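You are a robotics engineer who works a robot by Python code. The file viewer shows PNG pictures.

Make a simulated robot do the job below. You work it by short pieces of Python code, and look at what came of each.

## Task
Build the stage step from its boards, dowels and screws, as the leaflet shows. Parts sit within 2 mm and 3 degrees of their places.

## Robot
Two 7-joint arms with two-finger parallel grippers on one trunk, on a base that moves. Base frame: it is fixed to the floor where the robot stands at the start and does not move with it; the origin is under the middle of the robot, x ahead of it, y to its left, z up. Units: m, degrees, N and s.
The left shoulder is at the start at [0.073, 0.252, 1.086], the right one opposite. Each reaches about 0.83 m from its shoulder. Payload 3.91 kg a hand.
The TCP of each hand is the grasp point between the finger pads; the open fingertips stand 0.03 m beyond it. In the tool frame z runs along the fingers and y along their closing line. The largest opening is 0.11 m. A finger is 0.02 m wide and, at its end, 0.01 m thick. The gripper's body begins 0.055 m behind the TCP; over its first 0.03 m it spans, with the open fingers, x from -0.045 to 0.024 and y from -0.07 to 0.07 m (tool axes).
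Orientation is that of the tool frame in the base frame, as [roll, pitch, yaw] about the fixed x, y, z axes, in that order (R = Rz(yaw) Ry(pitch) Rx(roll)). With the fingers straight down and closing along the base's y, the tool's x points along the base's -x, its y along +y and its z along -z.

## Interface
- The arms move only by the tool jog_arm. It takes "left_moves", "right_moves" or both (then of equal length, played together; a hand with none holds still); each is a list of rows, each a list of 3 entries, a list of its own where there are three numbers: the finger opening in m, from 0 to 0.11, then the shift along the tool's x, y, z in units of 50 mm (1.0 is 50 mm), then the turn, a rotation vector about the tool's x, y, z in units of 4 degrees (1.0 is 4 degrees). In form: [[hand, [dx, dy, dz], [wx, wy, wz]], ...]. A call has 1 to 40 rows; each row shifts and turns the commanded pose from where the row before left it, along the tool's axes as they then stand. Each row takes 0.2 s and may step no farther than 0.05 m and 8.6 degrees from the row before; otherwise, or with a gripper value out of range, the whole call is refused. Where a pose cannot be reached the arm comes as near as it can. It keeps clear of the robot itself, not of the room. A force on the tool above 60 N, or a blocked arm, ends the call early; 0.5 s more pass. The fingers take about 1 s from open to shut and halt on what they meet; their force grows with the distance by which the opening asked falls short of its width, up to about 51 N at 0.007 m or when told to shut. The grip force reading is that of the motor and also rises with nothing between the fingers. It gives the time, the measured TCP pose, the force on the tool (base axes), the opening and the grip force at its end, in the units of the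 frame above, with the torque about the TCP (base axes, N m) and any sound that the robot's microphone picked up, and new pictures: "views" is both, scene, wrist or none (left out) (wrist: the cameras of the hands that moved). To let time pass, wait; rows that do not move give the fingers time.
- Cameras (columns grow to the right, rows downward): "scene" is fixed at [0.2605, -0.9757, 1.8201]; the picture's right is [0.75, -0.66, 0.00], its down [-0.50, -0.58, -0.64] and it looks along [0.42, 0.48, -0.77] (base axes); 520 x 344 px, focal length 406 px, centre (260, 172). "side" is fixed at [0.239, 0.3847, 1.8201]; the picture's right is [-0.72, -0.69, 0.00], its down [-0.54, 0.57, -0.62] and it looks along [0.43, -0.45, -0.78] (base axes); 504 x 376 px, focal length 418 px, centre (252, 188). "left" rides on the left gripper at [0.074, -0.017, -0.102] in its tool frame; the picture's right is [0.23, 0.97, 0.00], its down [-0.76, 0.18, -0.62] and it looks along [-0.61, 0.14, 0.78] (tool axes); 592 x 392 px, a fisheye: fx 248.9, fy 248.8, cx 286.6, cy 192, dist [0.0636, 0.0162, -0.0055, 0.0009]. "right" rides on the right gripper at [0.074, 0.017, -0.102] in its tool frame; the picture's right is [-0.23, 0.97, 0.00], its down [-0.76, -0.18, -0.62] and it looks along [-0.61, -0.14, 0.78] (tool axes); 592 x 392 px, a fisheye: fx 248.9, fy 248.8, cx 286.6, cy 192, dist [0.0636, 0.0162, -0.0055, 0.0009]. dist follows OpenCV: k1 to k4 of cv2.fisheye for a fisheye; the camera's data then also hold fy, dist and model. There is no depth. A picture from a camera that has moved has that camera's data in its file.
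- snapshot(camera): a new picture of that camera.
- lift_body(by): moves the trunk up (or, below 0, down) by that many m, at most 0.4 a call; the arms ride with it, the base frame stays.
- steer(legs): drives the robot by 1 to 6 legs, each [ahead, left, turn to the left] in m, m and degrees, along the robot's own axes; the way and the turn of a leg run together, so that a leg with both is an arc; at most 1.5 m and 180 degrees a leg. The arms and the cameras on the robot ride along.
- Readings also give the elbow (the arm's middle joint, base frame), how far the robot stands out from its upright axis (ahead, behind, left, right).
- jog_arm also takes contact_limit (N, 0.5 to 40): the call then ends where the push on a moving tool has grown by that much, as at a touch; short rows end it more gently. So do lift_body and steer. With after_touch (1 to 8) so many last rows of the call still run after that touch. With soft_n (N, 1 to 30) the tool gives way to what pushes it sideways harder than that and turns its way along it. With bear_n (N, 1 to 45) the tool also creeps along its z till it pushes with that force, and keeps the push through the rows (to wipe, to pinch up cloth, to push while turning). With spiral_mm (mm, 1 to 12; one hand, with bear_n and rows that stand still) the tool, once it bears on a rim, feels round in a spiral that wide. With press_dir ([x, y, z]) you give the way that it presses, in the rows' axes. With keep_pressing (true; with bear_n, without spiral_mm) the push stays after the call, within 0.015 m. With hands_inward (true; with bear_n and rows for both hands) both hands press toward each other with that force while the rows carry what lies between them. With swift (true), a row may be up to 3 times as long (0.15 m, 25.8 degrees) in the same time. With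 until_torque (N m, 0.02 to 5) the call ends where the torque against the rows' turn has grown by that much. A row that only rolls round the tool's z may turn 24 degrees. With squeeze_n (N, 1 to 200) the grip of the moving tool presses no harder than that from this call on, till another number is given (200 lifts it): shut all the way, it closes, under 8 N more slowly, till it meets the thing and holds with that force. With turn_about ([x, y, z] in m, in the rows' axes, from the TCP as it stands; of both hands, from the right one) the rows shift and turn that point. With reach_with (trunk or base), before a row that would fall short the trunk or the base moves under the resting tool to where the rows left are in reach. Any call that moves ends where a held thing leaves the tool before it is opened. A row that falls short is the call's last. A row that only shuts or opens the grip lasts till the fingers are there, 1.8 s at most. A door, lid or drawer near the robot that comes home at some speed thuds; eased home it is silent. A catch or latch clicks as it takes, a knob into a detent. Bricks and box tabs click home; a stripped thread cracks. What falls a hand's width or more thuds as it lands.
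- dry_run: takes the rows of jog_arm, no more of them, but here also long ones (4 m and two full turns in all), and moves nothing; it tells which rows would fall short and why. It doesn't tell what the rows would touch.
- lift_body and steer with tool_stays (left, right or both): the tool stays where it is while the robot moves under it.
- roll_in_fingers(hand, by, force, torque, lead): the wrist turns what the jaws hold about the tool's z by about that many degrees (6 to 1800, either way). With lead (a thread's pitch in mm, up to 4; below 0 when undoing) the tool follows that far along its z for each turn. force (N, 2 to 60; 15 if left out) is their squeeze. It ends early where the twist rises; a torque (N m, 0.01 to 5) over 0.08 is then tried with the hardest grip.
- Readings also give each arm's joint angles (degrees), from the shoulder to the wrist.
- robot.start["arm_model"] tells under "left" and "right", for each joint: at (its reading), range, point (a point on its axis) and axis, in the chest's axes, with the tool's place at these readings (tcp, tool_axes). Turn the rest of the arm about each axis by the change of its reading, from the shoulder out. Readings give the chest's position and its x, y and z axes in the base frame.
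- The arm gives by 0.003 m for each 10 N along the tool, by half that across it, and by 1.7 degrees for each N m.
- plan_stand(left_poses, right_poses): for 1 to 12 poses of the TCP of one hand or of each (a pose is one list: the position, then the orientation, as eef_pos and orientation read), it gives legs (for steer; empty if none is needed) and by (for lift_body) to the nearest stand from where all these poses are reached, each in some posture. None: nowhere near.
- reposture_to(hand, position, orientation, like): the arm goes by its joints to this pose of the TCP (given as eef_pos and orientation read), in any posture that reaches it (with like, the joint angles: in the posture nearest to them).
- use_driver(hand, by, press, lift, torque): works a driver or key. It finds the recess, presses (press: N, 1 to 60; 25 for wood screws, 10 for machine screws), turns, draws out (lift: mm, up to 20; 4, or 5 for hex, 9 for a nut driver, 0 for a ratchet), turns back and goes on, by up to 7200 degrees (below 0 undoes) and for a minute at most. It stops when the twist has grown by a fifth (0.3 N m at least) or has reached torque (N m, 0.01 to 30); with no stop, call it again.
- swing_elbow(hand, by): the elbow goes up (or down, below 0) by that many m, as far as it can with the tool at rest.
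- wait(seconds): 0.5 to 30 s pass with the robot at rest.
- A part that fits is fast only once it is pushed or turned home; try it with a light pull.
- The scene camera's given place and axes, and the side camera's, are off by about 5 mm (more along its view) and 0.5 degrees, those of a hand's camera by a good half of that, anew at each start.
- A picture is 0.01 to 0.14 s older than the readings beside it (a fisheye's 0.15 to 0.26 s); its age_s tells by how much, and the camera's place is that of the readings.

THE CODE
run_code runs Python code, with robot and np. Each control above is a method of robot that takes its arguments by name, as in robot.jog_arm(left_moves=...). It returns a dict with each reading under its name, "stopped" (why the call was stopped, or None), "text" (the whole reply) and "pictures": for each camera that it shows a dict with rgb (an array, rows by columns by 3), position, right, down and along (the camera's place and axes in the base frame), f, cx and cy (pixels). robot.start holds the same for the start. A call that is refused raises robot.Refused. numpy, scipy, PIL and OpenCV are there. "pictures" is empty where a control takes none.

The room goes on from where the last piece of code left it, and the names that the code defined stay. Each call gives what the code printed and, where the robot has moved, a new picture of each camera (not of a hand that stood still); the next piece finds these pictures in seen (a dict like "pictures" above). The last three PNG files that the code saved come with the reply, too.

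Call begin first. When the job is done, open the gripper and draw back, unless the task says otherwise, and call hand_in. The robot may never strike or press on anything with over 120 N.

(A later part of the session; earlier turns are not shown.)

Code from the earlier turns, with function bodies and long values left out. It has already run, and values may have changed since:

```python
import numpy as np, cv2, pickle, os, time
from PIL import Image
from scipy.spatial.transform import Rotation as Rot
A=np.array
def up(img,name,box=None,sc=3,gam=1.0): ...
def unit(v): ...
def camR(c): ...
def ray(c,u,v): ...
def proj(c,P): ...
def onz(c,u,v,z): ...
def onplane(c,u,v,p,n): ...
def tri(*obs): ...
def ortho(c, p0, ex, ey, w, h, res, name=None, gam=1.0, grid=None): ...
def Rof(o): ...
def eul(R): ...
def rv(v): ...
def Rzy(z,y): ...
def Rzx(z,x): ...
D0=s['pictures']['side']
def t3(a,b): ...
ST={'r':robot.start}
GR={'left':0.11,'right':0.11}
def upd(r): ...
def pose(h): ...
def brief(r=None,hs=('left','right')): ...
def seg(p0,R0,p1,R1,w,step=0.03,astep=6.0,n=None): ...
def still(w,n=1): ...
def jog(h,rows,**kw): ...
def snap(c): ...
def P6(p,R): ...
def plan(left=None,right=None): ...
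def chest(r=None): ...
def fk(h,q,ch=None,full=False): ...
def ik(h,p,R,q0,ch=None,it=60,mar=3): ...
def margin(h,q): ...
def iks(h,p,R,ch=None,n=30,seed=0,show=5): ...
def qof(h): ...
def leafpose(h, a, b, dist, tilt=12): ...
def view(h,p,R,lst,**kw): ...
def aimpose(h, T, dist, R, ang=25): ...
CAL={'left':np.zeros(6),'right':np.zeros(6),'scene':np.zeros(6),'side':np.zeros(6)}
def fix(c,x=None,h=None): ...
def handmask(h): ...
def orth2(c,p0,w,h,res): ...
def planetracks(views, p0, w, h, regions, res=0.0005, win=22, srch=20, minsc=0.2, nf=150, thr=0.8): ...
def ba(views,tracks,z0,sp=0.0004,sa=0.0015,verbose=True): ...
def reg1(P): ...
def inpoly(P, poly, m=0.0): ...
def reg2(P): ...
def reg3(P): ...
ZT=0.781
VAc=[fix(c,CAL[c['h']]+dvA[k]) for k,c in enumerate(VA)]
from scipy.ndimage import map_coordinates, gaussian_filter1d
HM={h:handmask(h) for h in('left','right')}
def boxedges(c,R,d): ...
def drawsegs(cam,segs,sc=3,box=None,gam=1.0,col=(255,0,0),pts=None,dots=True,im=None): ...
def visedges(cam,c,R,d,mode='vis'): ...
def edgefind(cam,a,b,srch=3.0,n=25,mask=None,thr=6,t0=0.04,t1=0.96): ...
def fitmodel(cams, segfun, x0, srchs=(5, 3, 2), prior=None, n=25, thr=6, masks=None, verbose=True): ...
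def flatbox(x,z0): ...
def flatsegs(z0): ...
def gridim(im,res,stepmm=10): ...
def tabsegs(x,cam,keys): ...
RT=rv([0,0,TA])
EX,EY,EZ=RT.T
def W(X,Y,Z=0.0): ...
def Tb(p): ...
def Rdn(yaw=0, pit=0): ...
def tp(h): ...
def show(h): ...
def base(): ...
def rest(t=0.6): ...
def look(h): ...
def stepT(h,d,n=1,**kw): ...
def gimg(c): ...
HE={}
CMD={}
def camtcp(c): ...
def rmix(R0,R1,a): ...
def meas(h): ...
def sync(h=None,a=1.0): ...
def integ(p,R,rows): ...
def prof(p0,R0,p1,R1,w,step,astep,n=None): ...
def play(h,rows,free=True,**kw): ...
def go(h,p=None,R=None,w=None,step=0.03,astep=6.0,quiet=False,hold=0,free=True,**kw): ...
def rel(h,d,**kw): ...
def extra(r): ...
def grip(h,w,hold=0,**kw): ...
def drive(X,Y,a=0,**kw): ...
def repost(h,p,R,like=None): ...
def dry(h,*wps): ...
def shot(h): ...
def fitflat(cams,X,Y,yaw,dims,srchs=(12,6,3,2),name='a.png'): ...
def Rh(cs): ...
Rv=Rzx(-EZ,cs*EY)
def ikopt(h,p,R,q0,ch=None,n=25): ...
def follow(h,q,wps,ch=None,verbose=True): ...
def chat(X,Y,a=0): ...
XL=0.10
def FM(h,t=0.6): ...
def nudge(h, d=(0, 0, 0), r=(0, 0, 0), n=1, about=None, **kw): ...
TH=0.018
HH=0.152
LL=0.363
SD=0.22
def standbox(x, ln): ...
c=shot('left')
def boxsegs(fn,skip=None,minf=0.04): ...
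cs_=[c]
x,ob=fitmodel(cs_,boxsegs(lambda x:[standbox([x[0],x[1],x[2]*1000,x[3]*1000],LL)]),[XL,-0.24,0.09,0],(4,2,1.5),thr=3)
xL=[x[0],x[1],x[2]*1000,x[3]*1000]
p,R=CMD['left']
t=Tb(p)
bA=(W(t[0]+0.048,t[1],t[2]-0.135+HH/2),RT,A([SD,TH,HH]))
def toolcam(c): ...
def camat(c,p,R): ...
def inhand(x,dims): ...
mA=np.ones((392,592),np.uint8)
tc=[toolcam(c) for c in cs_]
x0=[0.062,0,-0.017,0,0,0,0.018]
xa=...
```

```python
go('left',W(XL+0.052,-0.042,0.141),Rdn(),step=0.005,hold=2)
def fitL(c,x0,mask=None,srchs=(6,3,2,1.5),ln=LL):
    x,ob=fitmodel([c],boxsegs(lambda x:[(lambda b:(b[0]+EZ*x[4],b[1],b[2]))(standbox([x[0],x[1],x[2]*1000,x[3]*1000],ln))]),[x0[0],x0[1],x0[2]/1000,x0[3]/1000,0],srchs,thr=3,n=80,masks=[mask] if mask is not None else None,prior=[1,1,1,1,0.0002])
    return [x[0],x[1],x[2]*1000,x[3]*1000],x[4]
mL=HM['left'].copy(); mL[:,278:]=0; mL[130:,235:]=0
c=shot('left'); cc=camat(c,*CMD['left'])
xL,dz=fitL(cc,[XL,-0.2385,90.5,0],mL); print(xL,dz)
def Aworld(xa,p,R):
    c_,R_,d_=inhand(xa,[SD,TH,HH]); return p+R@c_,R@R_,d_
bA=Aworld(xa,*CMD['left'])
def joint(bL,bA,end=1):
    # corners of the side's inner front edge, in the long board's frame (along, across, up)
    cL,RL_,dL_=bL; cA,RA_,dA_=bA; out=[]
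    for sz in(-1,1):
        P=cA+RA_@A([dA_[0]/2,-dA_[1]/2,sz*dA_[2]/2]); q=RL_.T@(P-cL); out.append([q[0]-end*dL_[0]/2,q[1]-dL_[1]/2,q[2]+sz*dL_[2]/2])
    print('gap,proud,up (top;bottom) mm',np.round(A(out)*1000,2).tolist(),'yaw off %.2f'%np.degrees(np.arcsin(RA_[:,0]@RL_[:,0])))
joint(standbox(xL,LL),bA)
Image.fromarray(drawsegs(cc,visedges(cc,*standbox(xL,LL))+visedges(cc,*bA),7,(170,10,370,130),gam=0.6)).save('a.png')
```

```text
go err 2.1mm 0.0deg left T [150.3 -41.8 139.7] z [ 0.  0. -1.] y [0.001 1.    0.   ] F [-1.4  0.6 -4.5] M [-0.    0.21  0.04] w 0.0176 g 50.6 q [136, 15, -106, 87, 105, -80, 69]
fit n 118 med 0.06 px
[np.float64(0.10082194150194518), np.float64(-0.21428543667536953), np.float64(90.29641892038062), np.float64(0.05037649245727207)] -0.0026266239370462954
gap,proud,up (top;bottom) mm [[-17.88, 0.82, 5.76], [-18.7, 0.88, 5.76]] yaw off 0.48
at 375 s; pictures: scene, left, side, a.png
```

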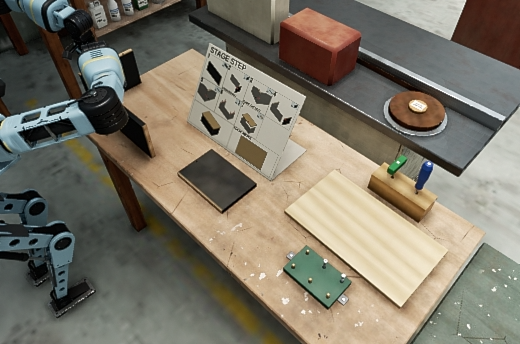

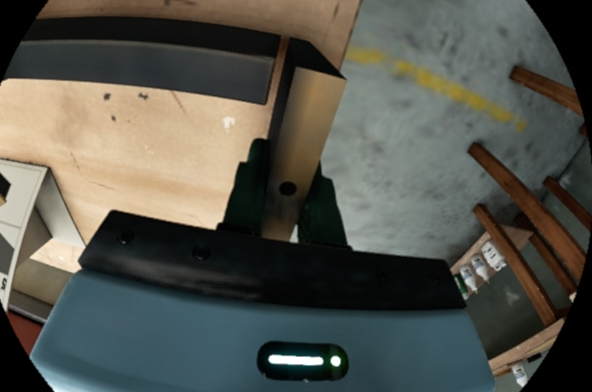

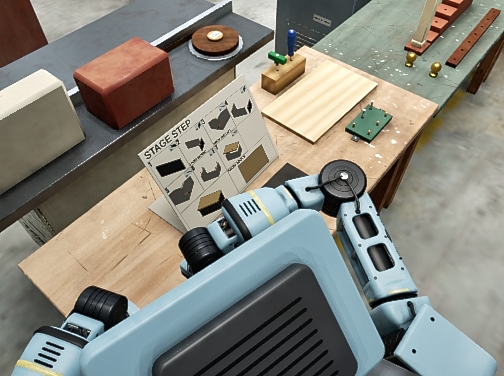

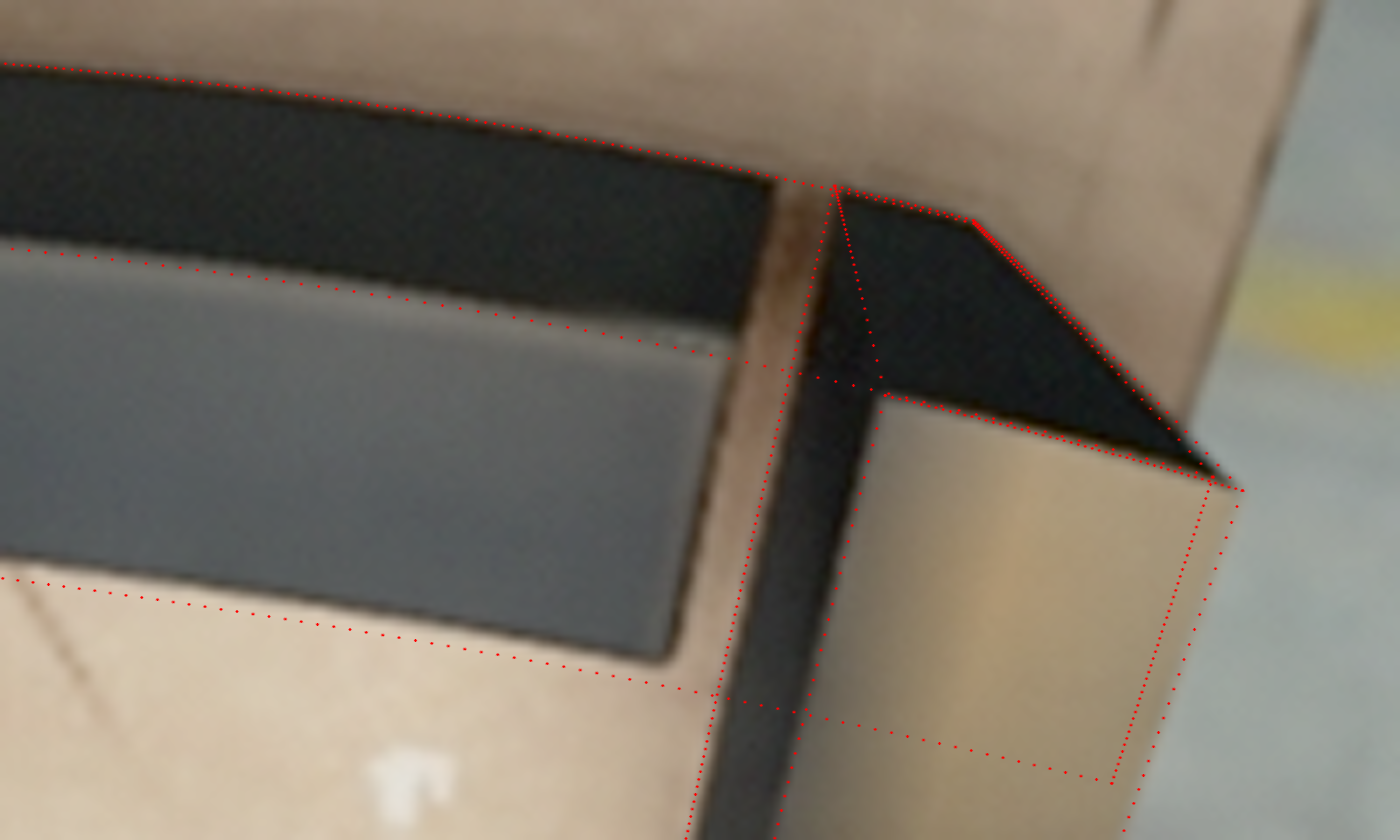

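```python
def fitL(c,x0,mask=None,srchs=(7,4,2,1.5),ln=LL,keys=((0,1,-1),(0,1,1),(0,-1,1),(1,1,1)),pz=0.0005):
    def sf(x,cam,ks):
        b=standbox([x[0],x[1],x[2]*1000,x[3]*1000],ln)
        return {k:(a+EZ*x[4],b_+EZ*x[4]) for a,b_,n1,n2,k in boxedges(*b) if k in keys}
    x,ob=fitmodel([c],sf,[x0[0],x0[1],x0[2]/1000,x0[3]/1000,0],srchs,thr=3,n=80,masks=[mask] if mask is not None else None,prior=[1,1,1,1,pz])
    print([(o[1],len(o[2])) for o in ob])
    return [x[0],x[1],x[2]*1000,x[3]*1000],x[4]
xL,dz=fitL(cc,[XL-0.0005,-0.2385,90.4,0],mL); print(xL,dz)
bL=standbox(xL,LL); bL=(bL[0]+EZ*dz,bL[1],bL[2])
joint(bL,bA)
Image.fromarray(drawsegs(cc,visedges(cc,*bL)+visedges(cc,*bA),7,(170,10,370,130),gam=0.6)).save('a.png')
```

```text
fit n 152 med 0.05 px
[((0, -1, 1), 27), ((0, 1, -1), 57), ((0, 1, 1), 23), ((1, 1, 1), 40)]
[np.float64(0.10093608811023548), np.float64(-0.2363864718026435), np.float64(90.29272317486989), np.float64(0.05809717017982236)] -0.0027035967053634174
gap,proud,up (top;bottom) mm [[4.22, 0.85, 8.46], [3.4, 0.89, 8.46]] yaw off 0.48
at 375 s; pictures: a.png
```

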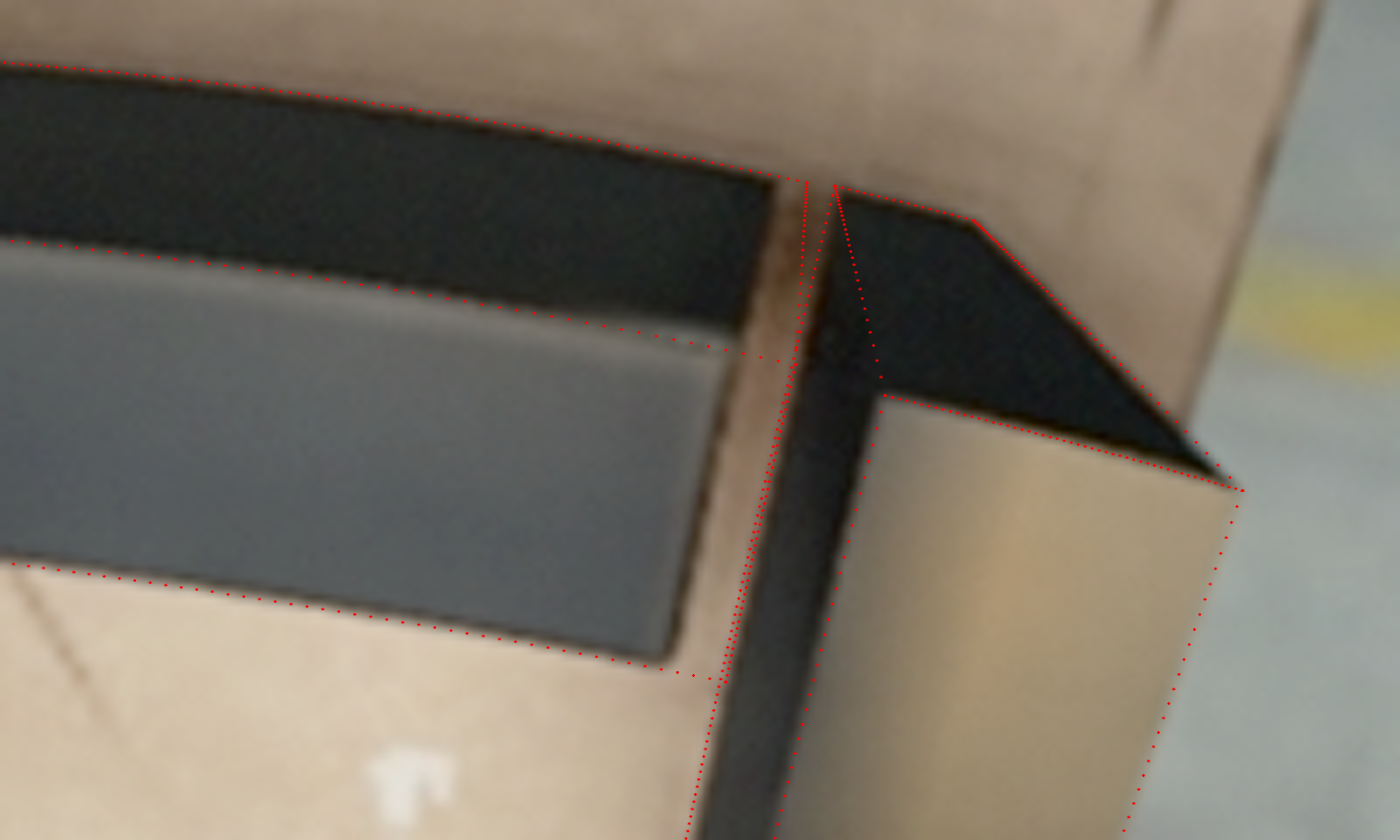

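```python
nudge('left',(0.3,0,0),(0,0,0.35))
for i in range(16):
    nudge('left',(0,0,-0.7 if i>2 else -1.2)); F,M=FM('left',0.5); print(np.round(Tb(CMD['left'][0])*1000,1),np.round(tp('left')*1000,1),np.round(F,1),np.round(M,2))
    if F[2]>-2.0: break
for i in range(12):
    nudge('left',(0,-1.0,0)); F,M=FM('left',0.5); print(np.round(Tb(CMD['left'][0])*1000,1),np.round(tp('left')*1000,1),np.round(F,1),np.round(M,2),np.round(RT.T@A(ST['r']['right_ft_force']),1))
    if F[1]>2.5: break
c=shot('left'); up(c,'a.png',(170,10,370,130),7,0.6)
```

```text
[151.9 -42.1 139.4] [150.9 -42.5 138.5] [-0.3 -0.5 -3.8] [0.   0.2  0.03]
[151.9 -42.1 138.2] [151.5 -41.4 137.4] [ 0.5  0.6 -3.4] [-0.    0.22  0.  ]
[151.9 -42.1 137. ] [151.4 -42.7 136.2] [-0.8  0.7 -4.1] [-0.01  0.2   0.03]
[151.9 -42.1 136.3] [151.2 -43.9 133.9] [ 0.2  0.3 -3.1] [ 0.01  0.16 -0.04]
[151.9 -42.1 135.6] [151.  -42.7 134. ] [ 0.4 -0.5 -3.4] [ 0.03  0.21 -0.02]
[151.9 -42.1 134.9] [151.7 -42.6 135.3] [ 1.  -0.7 -4.4] [ 0.02  0.17 -0.03]
[151.9 -42.1 134.2] [151.5 -42.3 135.3] [-0.5 -0.9 -0.9] [-0.01 -0.16  0.03]
[151.9 -43.1 134.2] [151.5 -42.3 135.3] [ 0.9 -0.3 -1.8] [-0.04  0.14  0.02] [1.6 1.9 3.4]
[151.9 -44.1 134.2] [151.2 -44.  134.7] [0.  0.4 0.5] [0.11 0.14 0.01] [0.6 1.4 3.6]
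[151.9 -45.1 134.2] [150.6 -44.  133.6] [0.4 1.7 4.8] [ 0.11  0.7  -0.15] [1.1 2.1 3.3]
[151.9 -46.1 134.2] [150.6 -45.8 134.5] [0.3 0.7 0.5] [ 0.08  0.14 -0.02] [0.5 1.2 4.2]
[151.9 -47.1 134.2] [152.6 -47.2 134.8] [-0.3  0.1 -0.2] [0.03 0.07 0.03] [1.1 1.8 1.7]
[151.9 -48.1 134.2] [151.8 -48.4 134.1] [0.3 1.2 1.1] [ 0.1   0.13 -0.02] [1.5 1.1 3. ]
[151.9 -49.1 134.2] [151.7 -48.6 134.1] [ 0.5  3.  -0.2] [ 0.05  0.09 -0.07] [0.7 1.4 3.5]
at 389 s; pictures: scene, left, side, a.png
```

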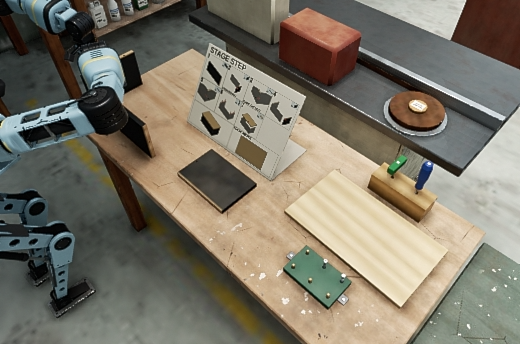

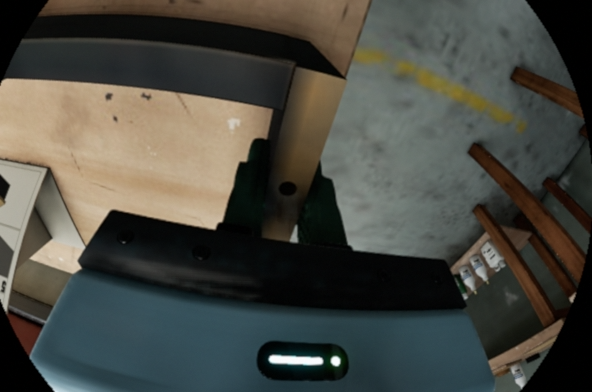

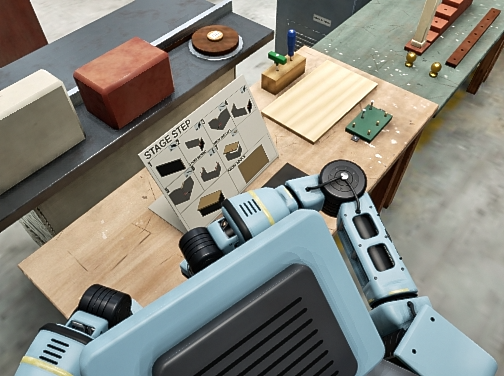

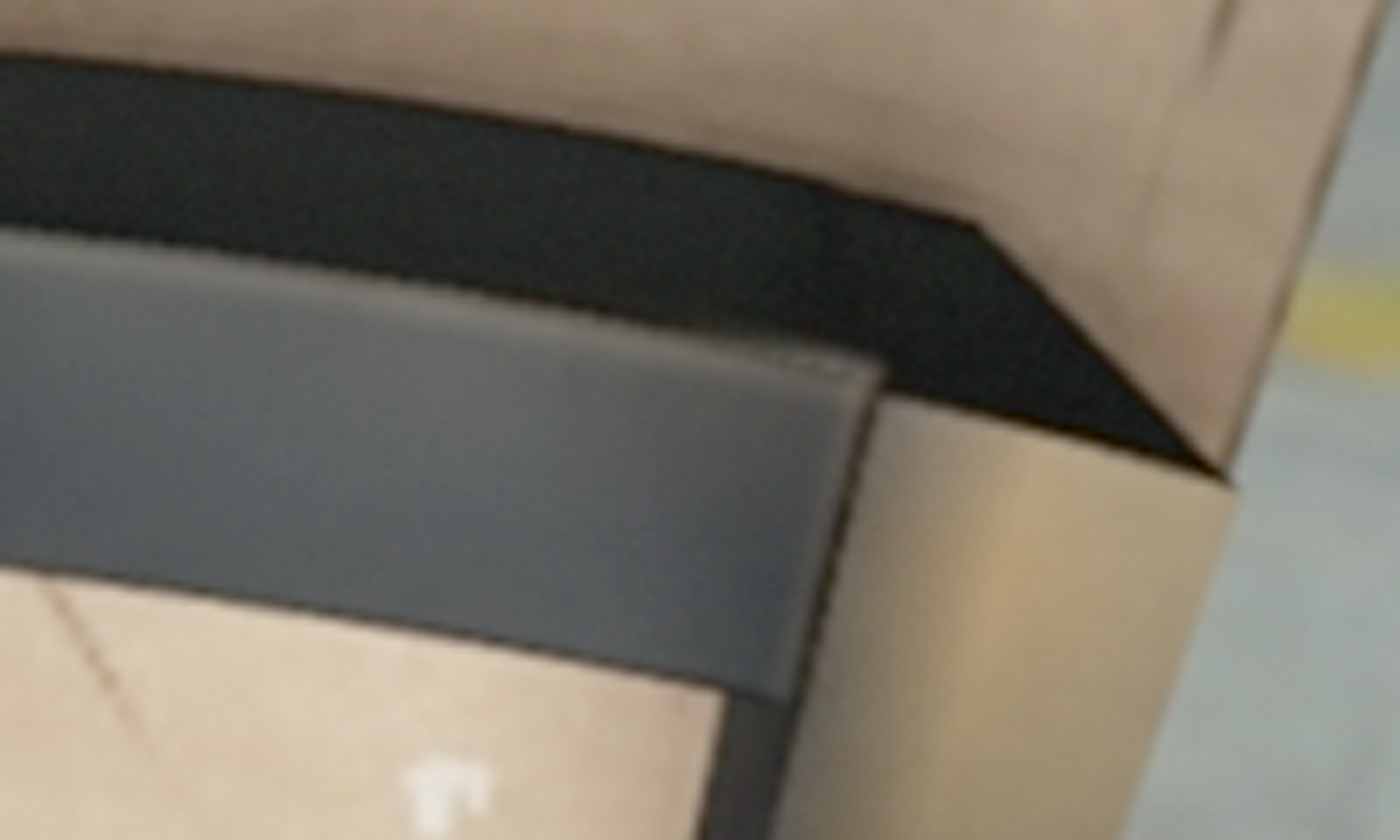

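```python
def edgeprof(c,P0,along,across,s,span=0.004,res=0.00005,wid=0.002):
    # position (mm, along 'across') of the strongest edge near P0+s*along, in linear light
    t=np.arange(-span,span,res); out=[]
    lin=(c['rgb'].astype(np.float32)/255)**2.2
    for si in s:
        P=P0+(si+np.linspace(-wid/2,wid/2,7))[None,:,None]*along+t[:,None,None]*across; uv=proj(c,P)
        pr=np.stack([map_coordinates(lin[...,ch],[uv[...,1],uv[...,0]],order=3,prefilter=False).mean(1) for ch in range(3)],1)
        g=np.linalg.norm(gaussian_filter1d(pr,4,axis=0,order=1),axis=1); j=g[10:-10].argmax()+10
        lo=j;hi=j
        while lo>0 and g[lo]>g[j]*0.5: lo-=1
        while hi<len(g)-1 and g[hi]>g[j]*0.5: hi+=1
        out.append((t[lo:hi+1]*g[lo:hi+1]).sum()/g[lo:hi+1].sum()*1000)
    return np.round(out,2)
cc=camat(c,*CMD['left']); Yj=Tb(CMD['left'][0])[1]-0.009
sL=A([-0.09,-0.07,-0.05,-0.035,-0.025,-0.015,-0.008]); sA=A([0.004,0.009,0.014])
def flushrep(cc,Xf,Yj):
    print('bottom L',edgeprof(cc,W(Xf,Yj,0),EY,EX,sL),'A',edgeprof(cc,W(Xf,Yj,0),EY,EX,sA))
    print('top front L',edgeprof(cc,W(Xf,Yj,HH),EY,EX,sL,0.003),'A',edgeprof(cc,W(Xf,Yj,HH),EY,EX,sA,0.003))
    print('top rear L',edgeprof(cc,W(Xf+TH,Yj,HH),EY,EX,sL))
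flushrep(cc,0.091,Yj)
```

```text
bottom L [-1.15 -1.3  -1.35 -1.41 -1.52 -1.64 -1.53] A [-1.19 -1.11 -1.13]
top front L [-0.51 -0.65 -0.7  -0.75 -0.78 -0.85 -0.92] A [-0.3  -0.38 -0.35]
top rear L [-1.31 -1.44 -1.58 -1.65 -1.75 -1.8  -1.84]
at 389 s; pictures: none, as the robot has not moved
```

```python
def flushval(cc,Xf,Yj):
    f=lambda z,sp,s:edgeprof(cc,W(Xf,Yj,z),EY,EX,s,sp)
    sL=np.linspace(-0.06,-0.02,6); sA=A([0.005,0.009,0.013]); out=[]
    for z,sp in((0,0.004),(HH,0.003)):
        pf=np.polyfit(sL,f(z,sp,sL),1); out.append(float(np.round(np.mean(f(z,sp,sA)-np.polyval(pf,sA)),2)))
    return out
for i in range(4):
    c=shot('left'); cc=camat(c,*CMD['left']); fl=flushval(cc,0.0905,Tb(CMD['left'][0])[1]-0.009); F,M=FM('left'); print('A behind by (bottom, top)',fl,np.round(F,1),np.round(M,2))
    if abs(np.mean(fl))<0.2: break
    nudge('left',(-np.sign(np.mean(fl))*0.4,0,0))
up(c,'a.png',(170,10,370,130),7,0.6)
```

```text
A behind by (bottom, top) [0.54, 0.54] [-0.3  3.2  0.4] [ 0.11  0.12 -0.08]
A behind by (bottom, top) [0.56, 0.53] [0.3 2.8 0.6] [ 0.07  0.14 -0.11]
A behind by (bottom, top) [0.64, 0.51] [0.6 2.1 0.3] [ 0.11  0.07 -0.1 ]
A behind by (bottom, top) [0.55, 0.54] [-0.4  2.7  0.4] [-0.09 -0.1  -0.18]
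at 395 s; pictures: scene, side, a.png
```

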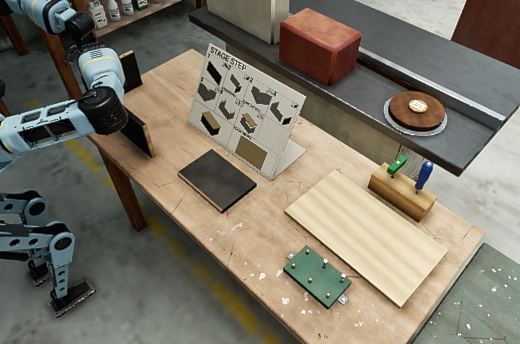

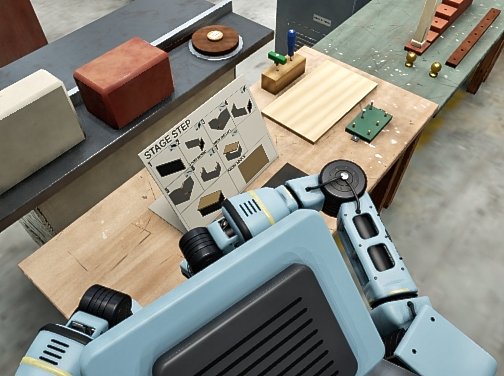

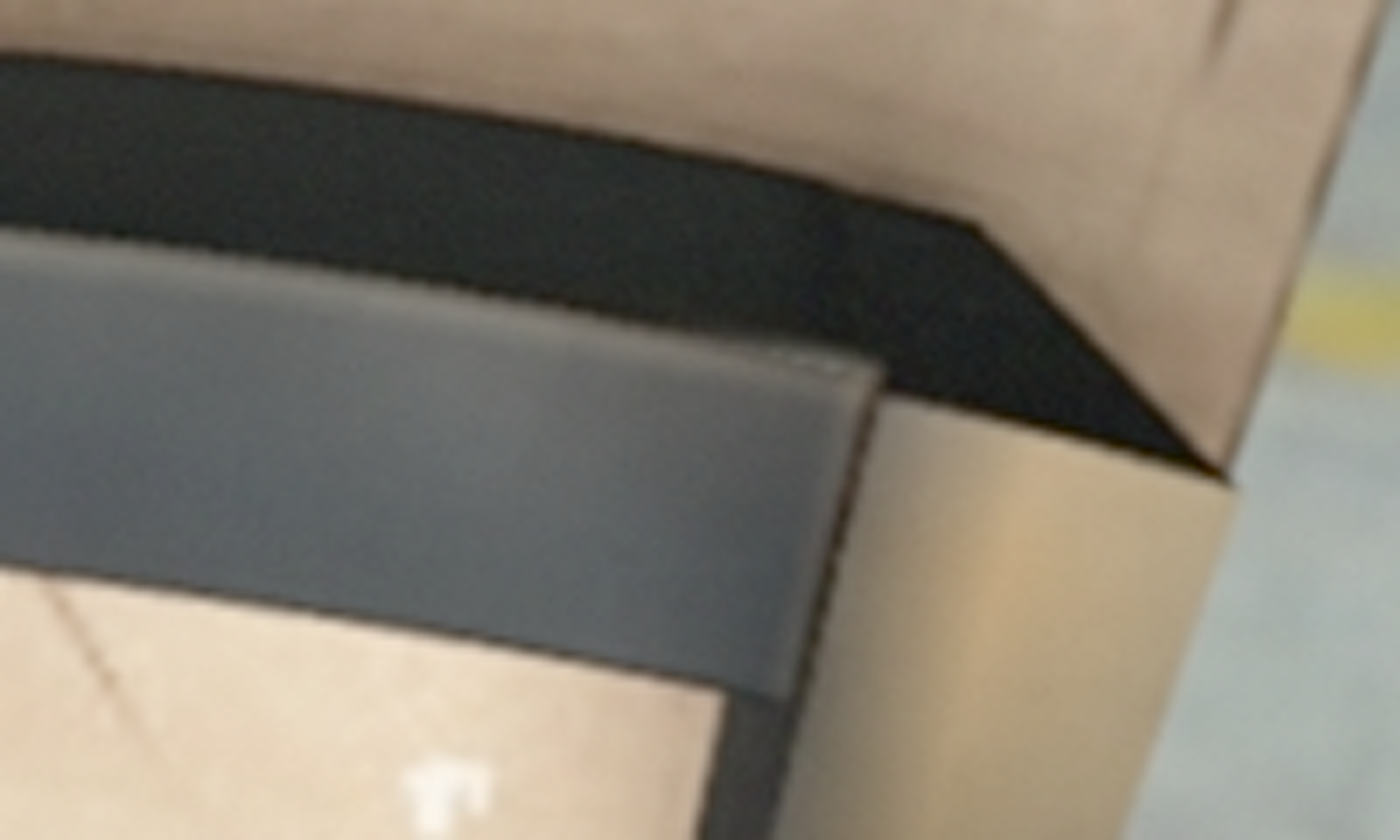

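```python
for i in range(7):
    c=shot('left'); cc=camat(c,*CMD['left']); fl=flushval(cc,0.0905+Tb(CMD['left'][0])[0]-0.1519,Tb(CMD['left'][0])[1]-0.009); F,M=FM('left',1.0); print(np.round(Tb(CMD['left'][0])*1000,1),'A behind by (bottom, top)',fl,np.round(F,1),np.round(M,2))
    if abs(np.mean(fl))<0.2: break
    nudge('left',(-np.sign(np.mean(fl))*0.3,0.5 if i==0 else 0,0))
up(c,'a.png',(170,10,370,130),7,0.6)
```

```text
[150.3 -49.1 134.2] A behind by (bottom, top) [-0.17, -0.27] [ 1.5 -0.8  2.9] [-0.04  0.1  -0.02]
[150.6 -48.6 134.2] A behind by (bottom, top) [-0.04, -0.15] [ 1.2 -0.7  2.2] [-0.04  0.08  0.01]
at 398 s; pictures: scene, side, a.png
```

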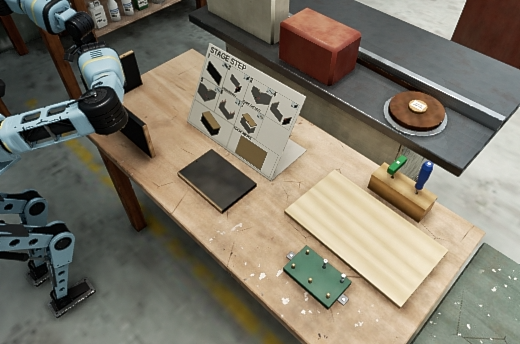

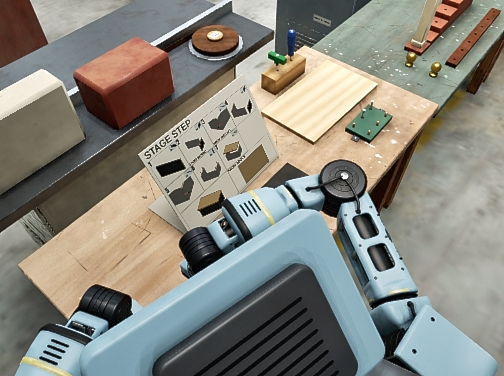

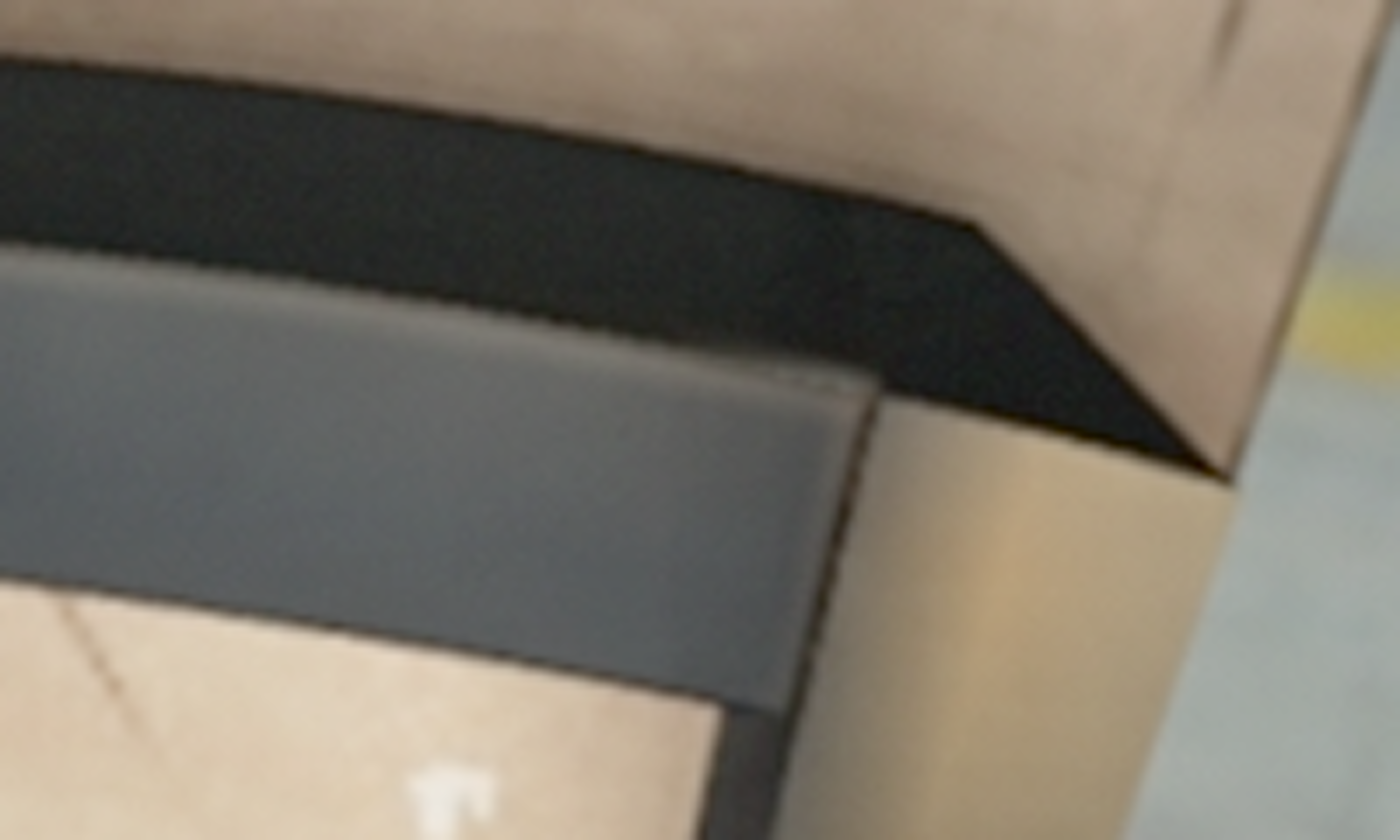

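```python
def release(h,w=0.04):
    jog(h,still(0.012,2)+still(0.0155,3)+still(0.019,2)+still(0.023,2)+still(w,2)); show(h)
release('left')
c=shot('left'); cc=camat(c,*CMD['left']); print(flushval(cc,0.0895,Tb(CMD['left'][0])[1]-0.009))
release('right')
c=shot('left'); cc=camat(c,*CMD['left']); print(flushval(cc,0.0895,Tb(CMD['left'][0])[1]-0.009))
up(c,'a.png',(170,10,370,130),7,0.6)
```

```text
left T [149.6 -50.1 134.5] z [ 0.005  0.    -1.   ] y [-0.008  1.     0.   ] F [ 0.9 -0.4 -0.4] M [0.01 0.03 0.02] w 0.04 g 0.0 q [135, 14, -105, 86, 104, -79, 70]
[-0.14, -0.38]
right T [  98.7 -240.   137.7] z [ 0.  0. -1.] y [-1.    -0.004 -0.   ] F [ 0.2 -1.3  0.7] M [-0.   -0.04  0.  ] w 0.04 g 0.0 q [133, 39, -101, 110, 98, -84, -21]
[-0.22, -0.68]
at 406 s; pictures: scene, right, left, side, a.png
```

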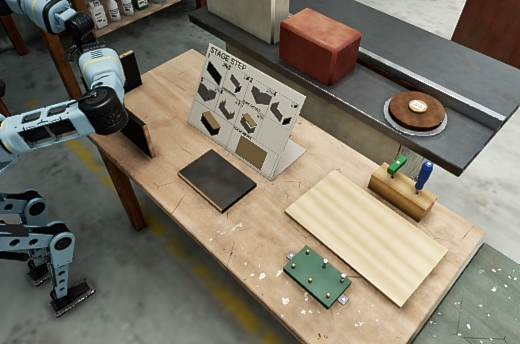

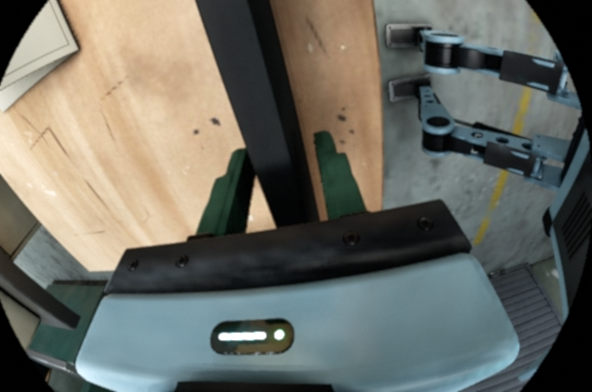

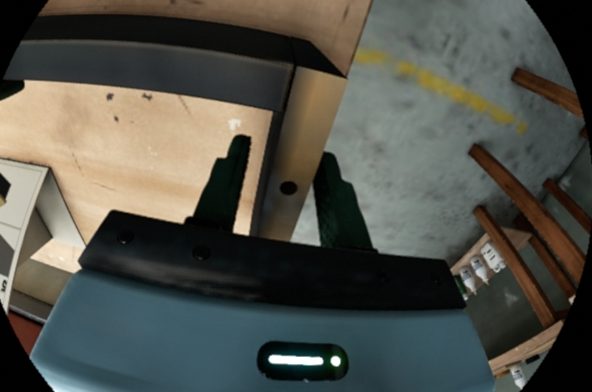

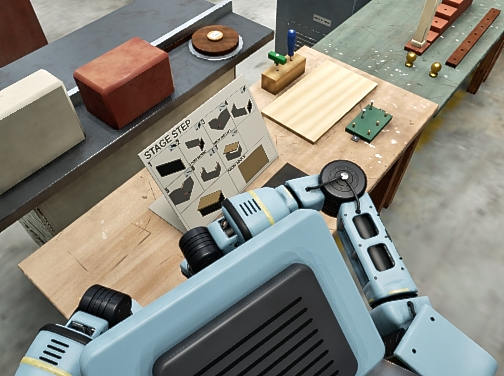

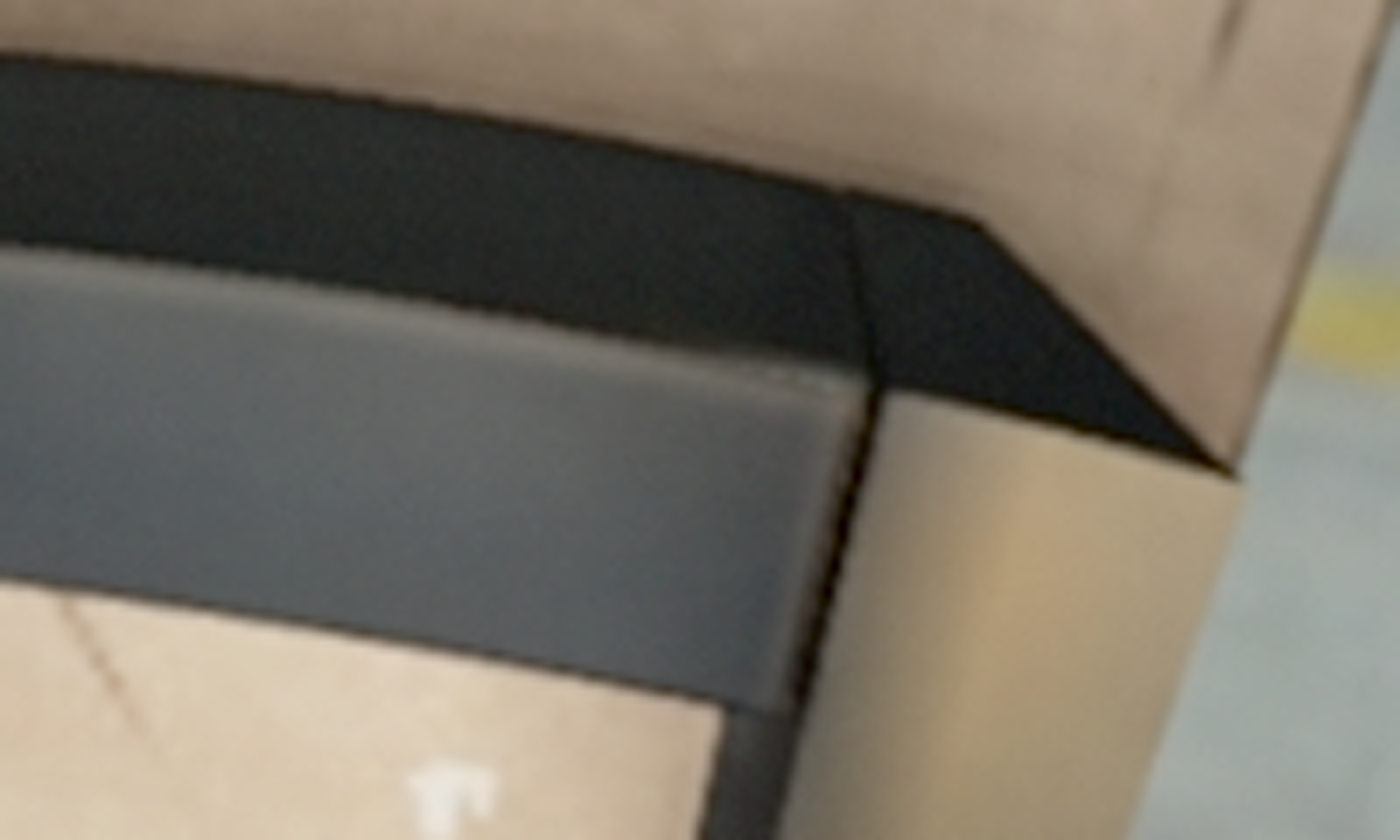

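```python
sync(a=0.5); print('right grip pose on L',Tb(CMD['right'][0])*1000); GL=CMD['right']
rel('left',[0,0,0.07],step=0.01,quiet=True); rel('right',[0,0,0.07],step=0.01,quiet=True)
go('left',W(0.08,0.05,0.29),Rdn(),quiet=True); go('right',W(0.06,-0.33,0.29),Rv,quiet=True)
def blob(c,P,r,bright=True,n=(0,0,1),ch=None,res=0.0001):
    # centre of a disc of radius r near P in the plane with normal n, by its rim
    n=unit(n); ex=unit(np.cross(n,EX) if abs(n@EX)<0.9 else np.cross(n,EY)); ey=np.cross(n,ex)
    im=ortho(c,P,ex,ey,r*6,r*6,res).astype(np.float32); g=im.mean(2) if ch is None else im[...,ch]
    k=int(r*1.5/res); Y,X=np.mgrid[-k:k+1,-k:k+1]; d=np.hypot(X,Y)*res
    T=np.exp(-((d-r*0.75)/(r*0.2))**2); T2=np.exp(-((d-r*1.25)/(r*0.2))**2); T=(T/T.sum()-T2/T2.sum()).astype(np.float32)
    S=cv2.matchTemplate(g,T if bright else -T,cv2.TM_CCORR); b,a=np.unravel_index(S.argmax(),S.shape)
    return P+(a+k-g.shape[1]/2)*res*ex+(b+k-g.shape[0]/2)*res*ey,S.max()
def triblob(cams,P,r,**kw):
    P=A(P,float)
    for it in range(3):
        ob=[]
        for c in cams:
            uv=proj(c,P)
            if not(5<uv[0]<587 and 5<uv[1]<385 and HM[c['h']][int(uv[1]),int(uv[0])]): continue
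            Q,s_=blob(c,P,r,**kw); ob.append((c,*proj(c,Q)))
        P,e=tri(*ob); keep=[o for o,ee in zip(ob,e) if ee<max(0.6,2*np.median(e))]
        if len(keep)>=2: P,e=tri(*keep)
    return P,e
cams=VAc[14:26]
HW={}
for k,P,r in [('s1',[0.7309,-0.7024,0.836],0.005),('s2',[0.7366,-0.7614,0.836],0.005),('d1',[0.7268,-0.6432,0.812],0.0035),('d2',[0.6673,-0.6486,0.812],0.0035),('d3',[0.671,-0.7072,0.812],0.0035),('d4',[0.6762,-0.7665,0.812],0.0035)]:
    HW[k],e=triblob(cams,P,r,ch=0); print(k,Tb(HW[k])*1000,e)
Image.fromarray(np.vstack([drawsegs(c,[],4,(170,10,450,180),pts=list(HW.values())) for c in (VAc[26],VAc[21])])).save('a.png')
```

```text
right grip pose on L [  99.9337 -241.2315  134.6628]
s1 [  177.7515 -1106.3843    55.7546] [0.1, 0.4, 0.4, 0.4, 0.3, 0.3, 0.2, 0.1, 0.1, 0.2]
s2 [  177.7467 -1166.3459    55.361 ] [0.6, 0.1, 0.2, 0.4, 0.5, 0.2, 0.2, 0.5, 0.1, 0.1, 0.3]
d1 [  178.1768 -1046.432     35.0644] [0.1, 0.3, 0.2, 0.1, 0.1, 0.2, 0.1, 0.1, 0.3, 0.2, 0.2]
d2 [  118.1253 -1046.4283    34.8665] [0.2, 0.1, 0.3, 0.2, 0.1, 0.1, 0.1, 0.1, 0.4, 0.2, 0.2]
d3 [  117.975  -1106.3818    34.8406] [0.1, 0.2, 0.4, 0.1, 0.2, 0.1, 0.4, 0.1, 0.1, 0.1, 0.4]
d4 [  117.8521 -1166.5726    34.8588] [0.2, 0.1, 0.4, 0.2, 0.2, 0.3, 0.1, 0.3, 0.3, 0.1, 0.1, 0.3]
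at 413 s; pictures: scene, right, left, side, a.png
```

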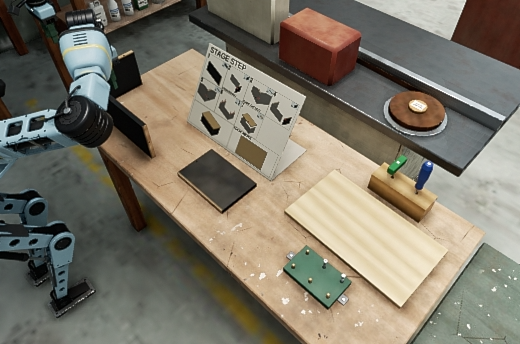

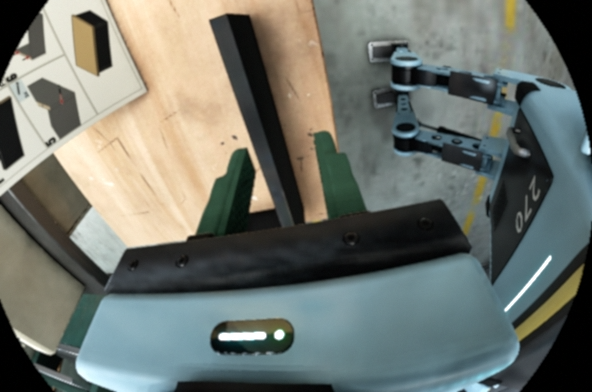

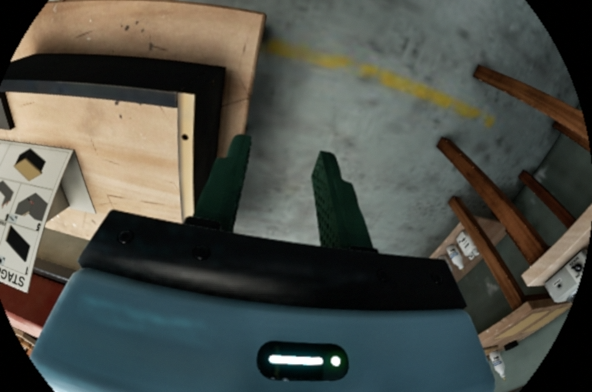

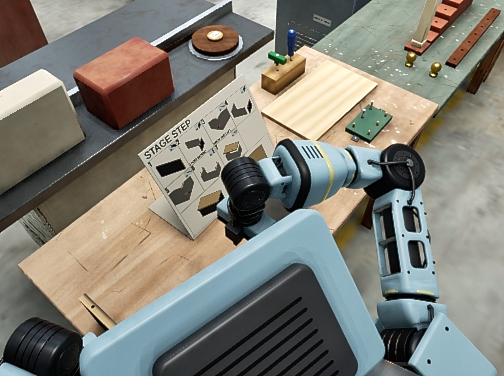

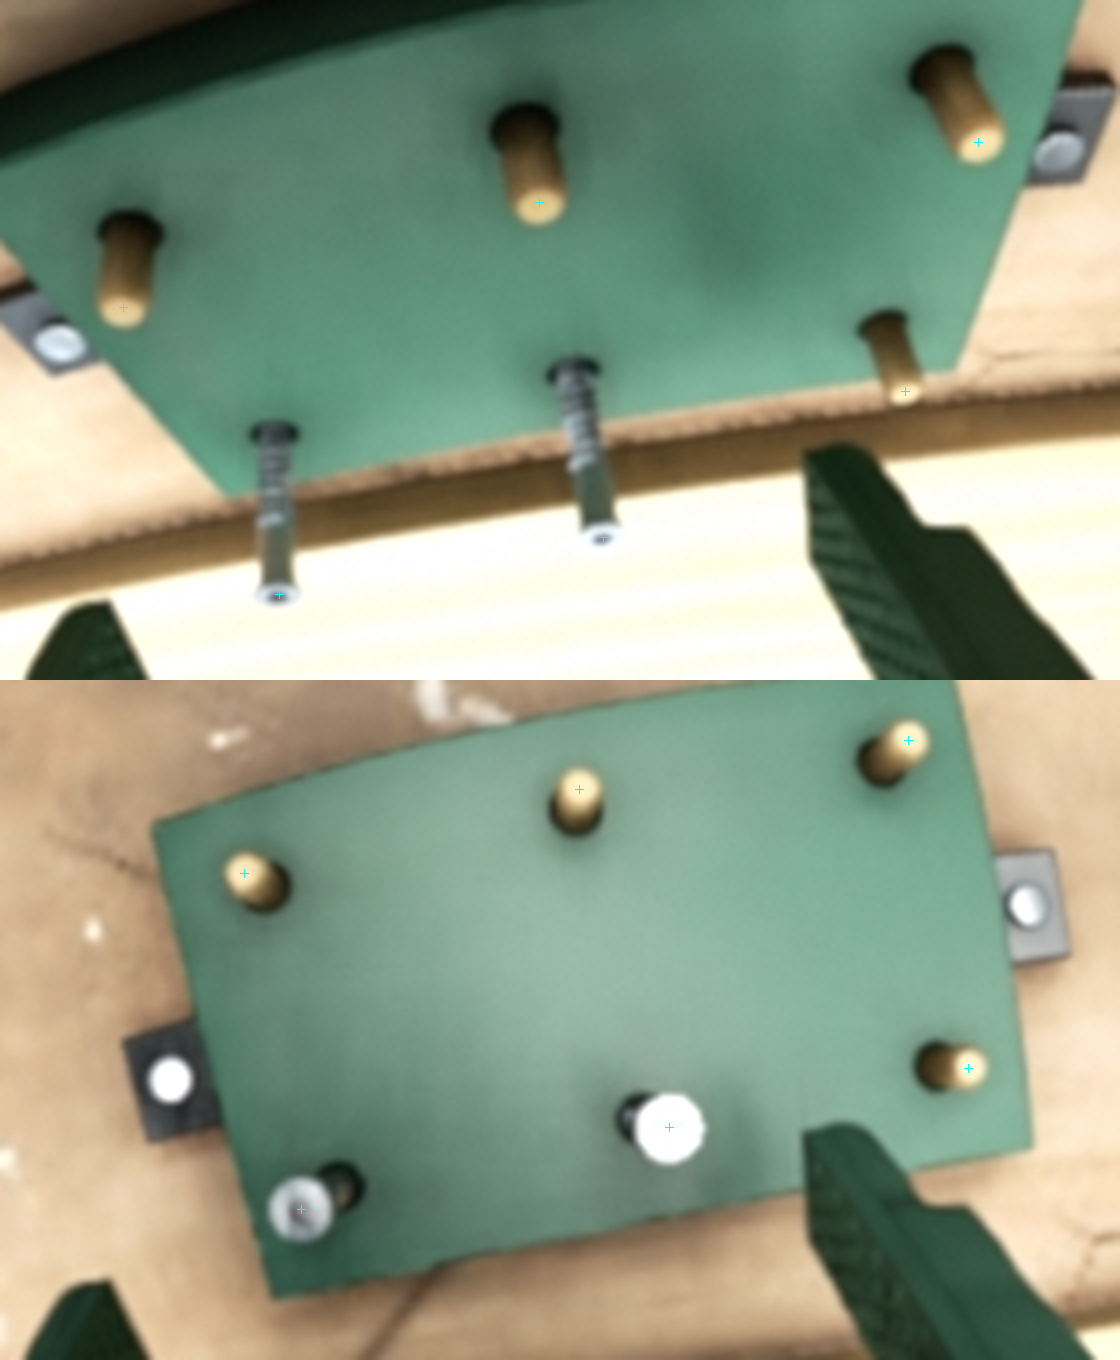

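```python
for nm,(u,v) in {'post':(1255,140),'knob1':(1229,197),'knob2':(1301,226),'rail':(1352,195),'edge':(1345,300),'edge2':(1470,140)}.items(): print(nm,Tb(onz(D0,u/3,v/3,ZT)))
go('right',W(-0.03,-0.33,0.29),Rv,quiet=True); go('left',W(0.03,0.0,0.29),Rdn(),quiet=True)
drive(-0.38,-1.15)
show('left'); show('right'); print(ST['r']['stands out'])
S1=Tb(HW['s1']); 
go('left',W(S1[0],S1[1],0.11),Rdn(),w=0.03)
c=shot('left'); Image.fromarray(drawsegs(c,[],5,(170,20,420,220),pts=list(HW.values()))).save('a.png')
```

```text
post [ 0.2299 -1.6951  0.    ]
knob1 [ 0.1966 -1.5444  0.    ]
knob2 [ 0.092  -1.5461  0.    ]
rail [ 0.0673 -1.6568  0.    ]
edge [-0.0165 -1.4372  0.    ]
edge2 [-0.0107 -1.8931  0.    ]
base [-0.3842 -1.17   -1.1492] None
left T [   28.5 -1101.1   289.6] z [-0.002  0.    -1.   ] y [ 0.015  1.    -0.   ] F [-0.2 -0.2  0.2] M [-0.01 -0.01 -0.02] w 0.04 g 0.1 q [152, 27, -94, 110, 119, -90, 82]
right T [  -37.  -1427.7   287.7] z [ 0.002 -0.    -1.   ] y [-1.     0.022 -0.002] F [-1.3  0.6 -0.9] M [ 0.    0.03 -0.02] w 0.04 g 0.0 q [151, 60, -88, 130, 120, -102, -17]
[0.456, 0.306, 0.439, 0.59]
go err 0.8mm 0.3deg left T [  177.5 -1105.6   110. ] z [-0.003  0.003 -1.   ] y [0.001 1.    0.003] F [0.1 0.3 0.5] M [-0.04 -0.02  0.03] w 0.0301 g 0.0 q [130, 19, -106, 83, 101, -79, 63]
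at 429 s; pictures: scene, right, left, side, a.png
```

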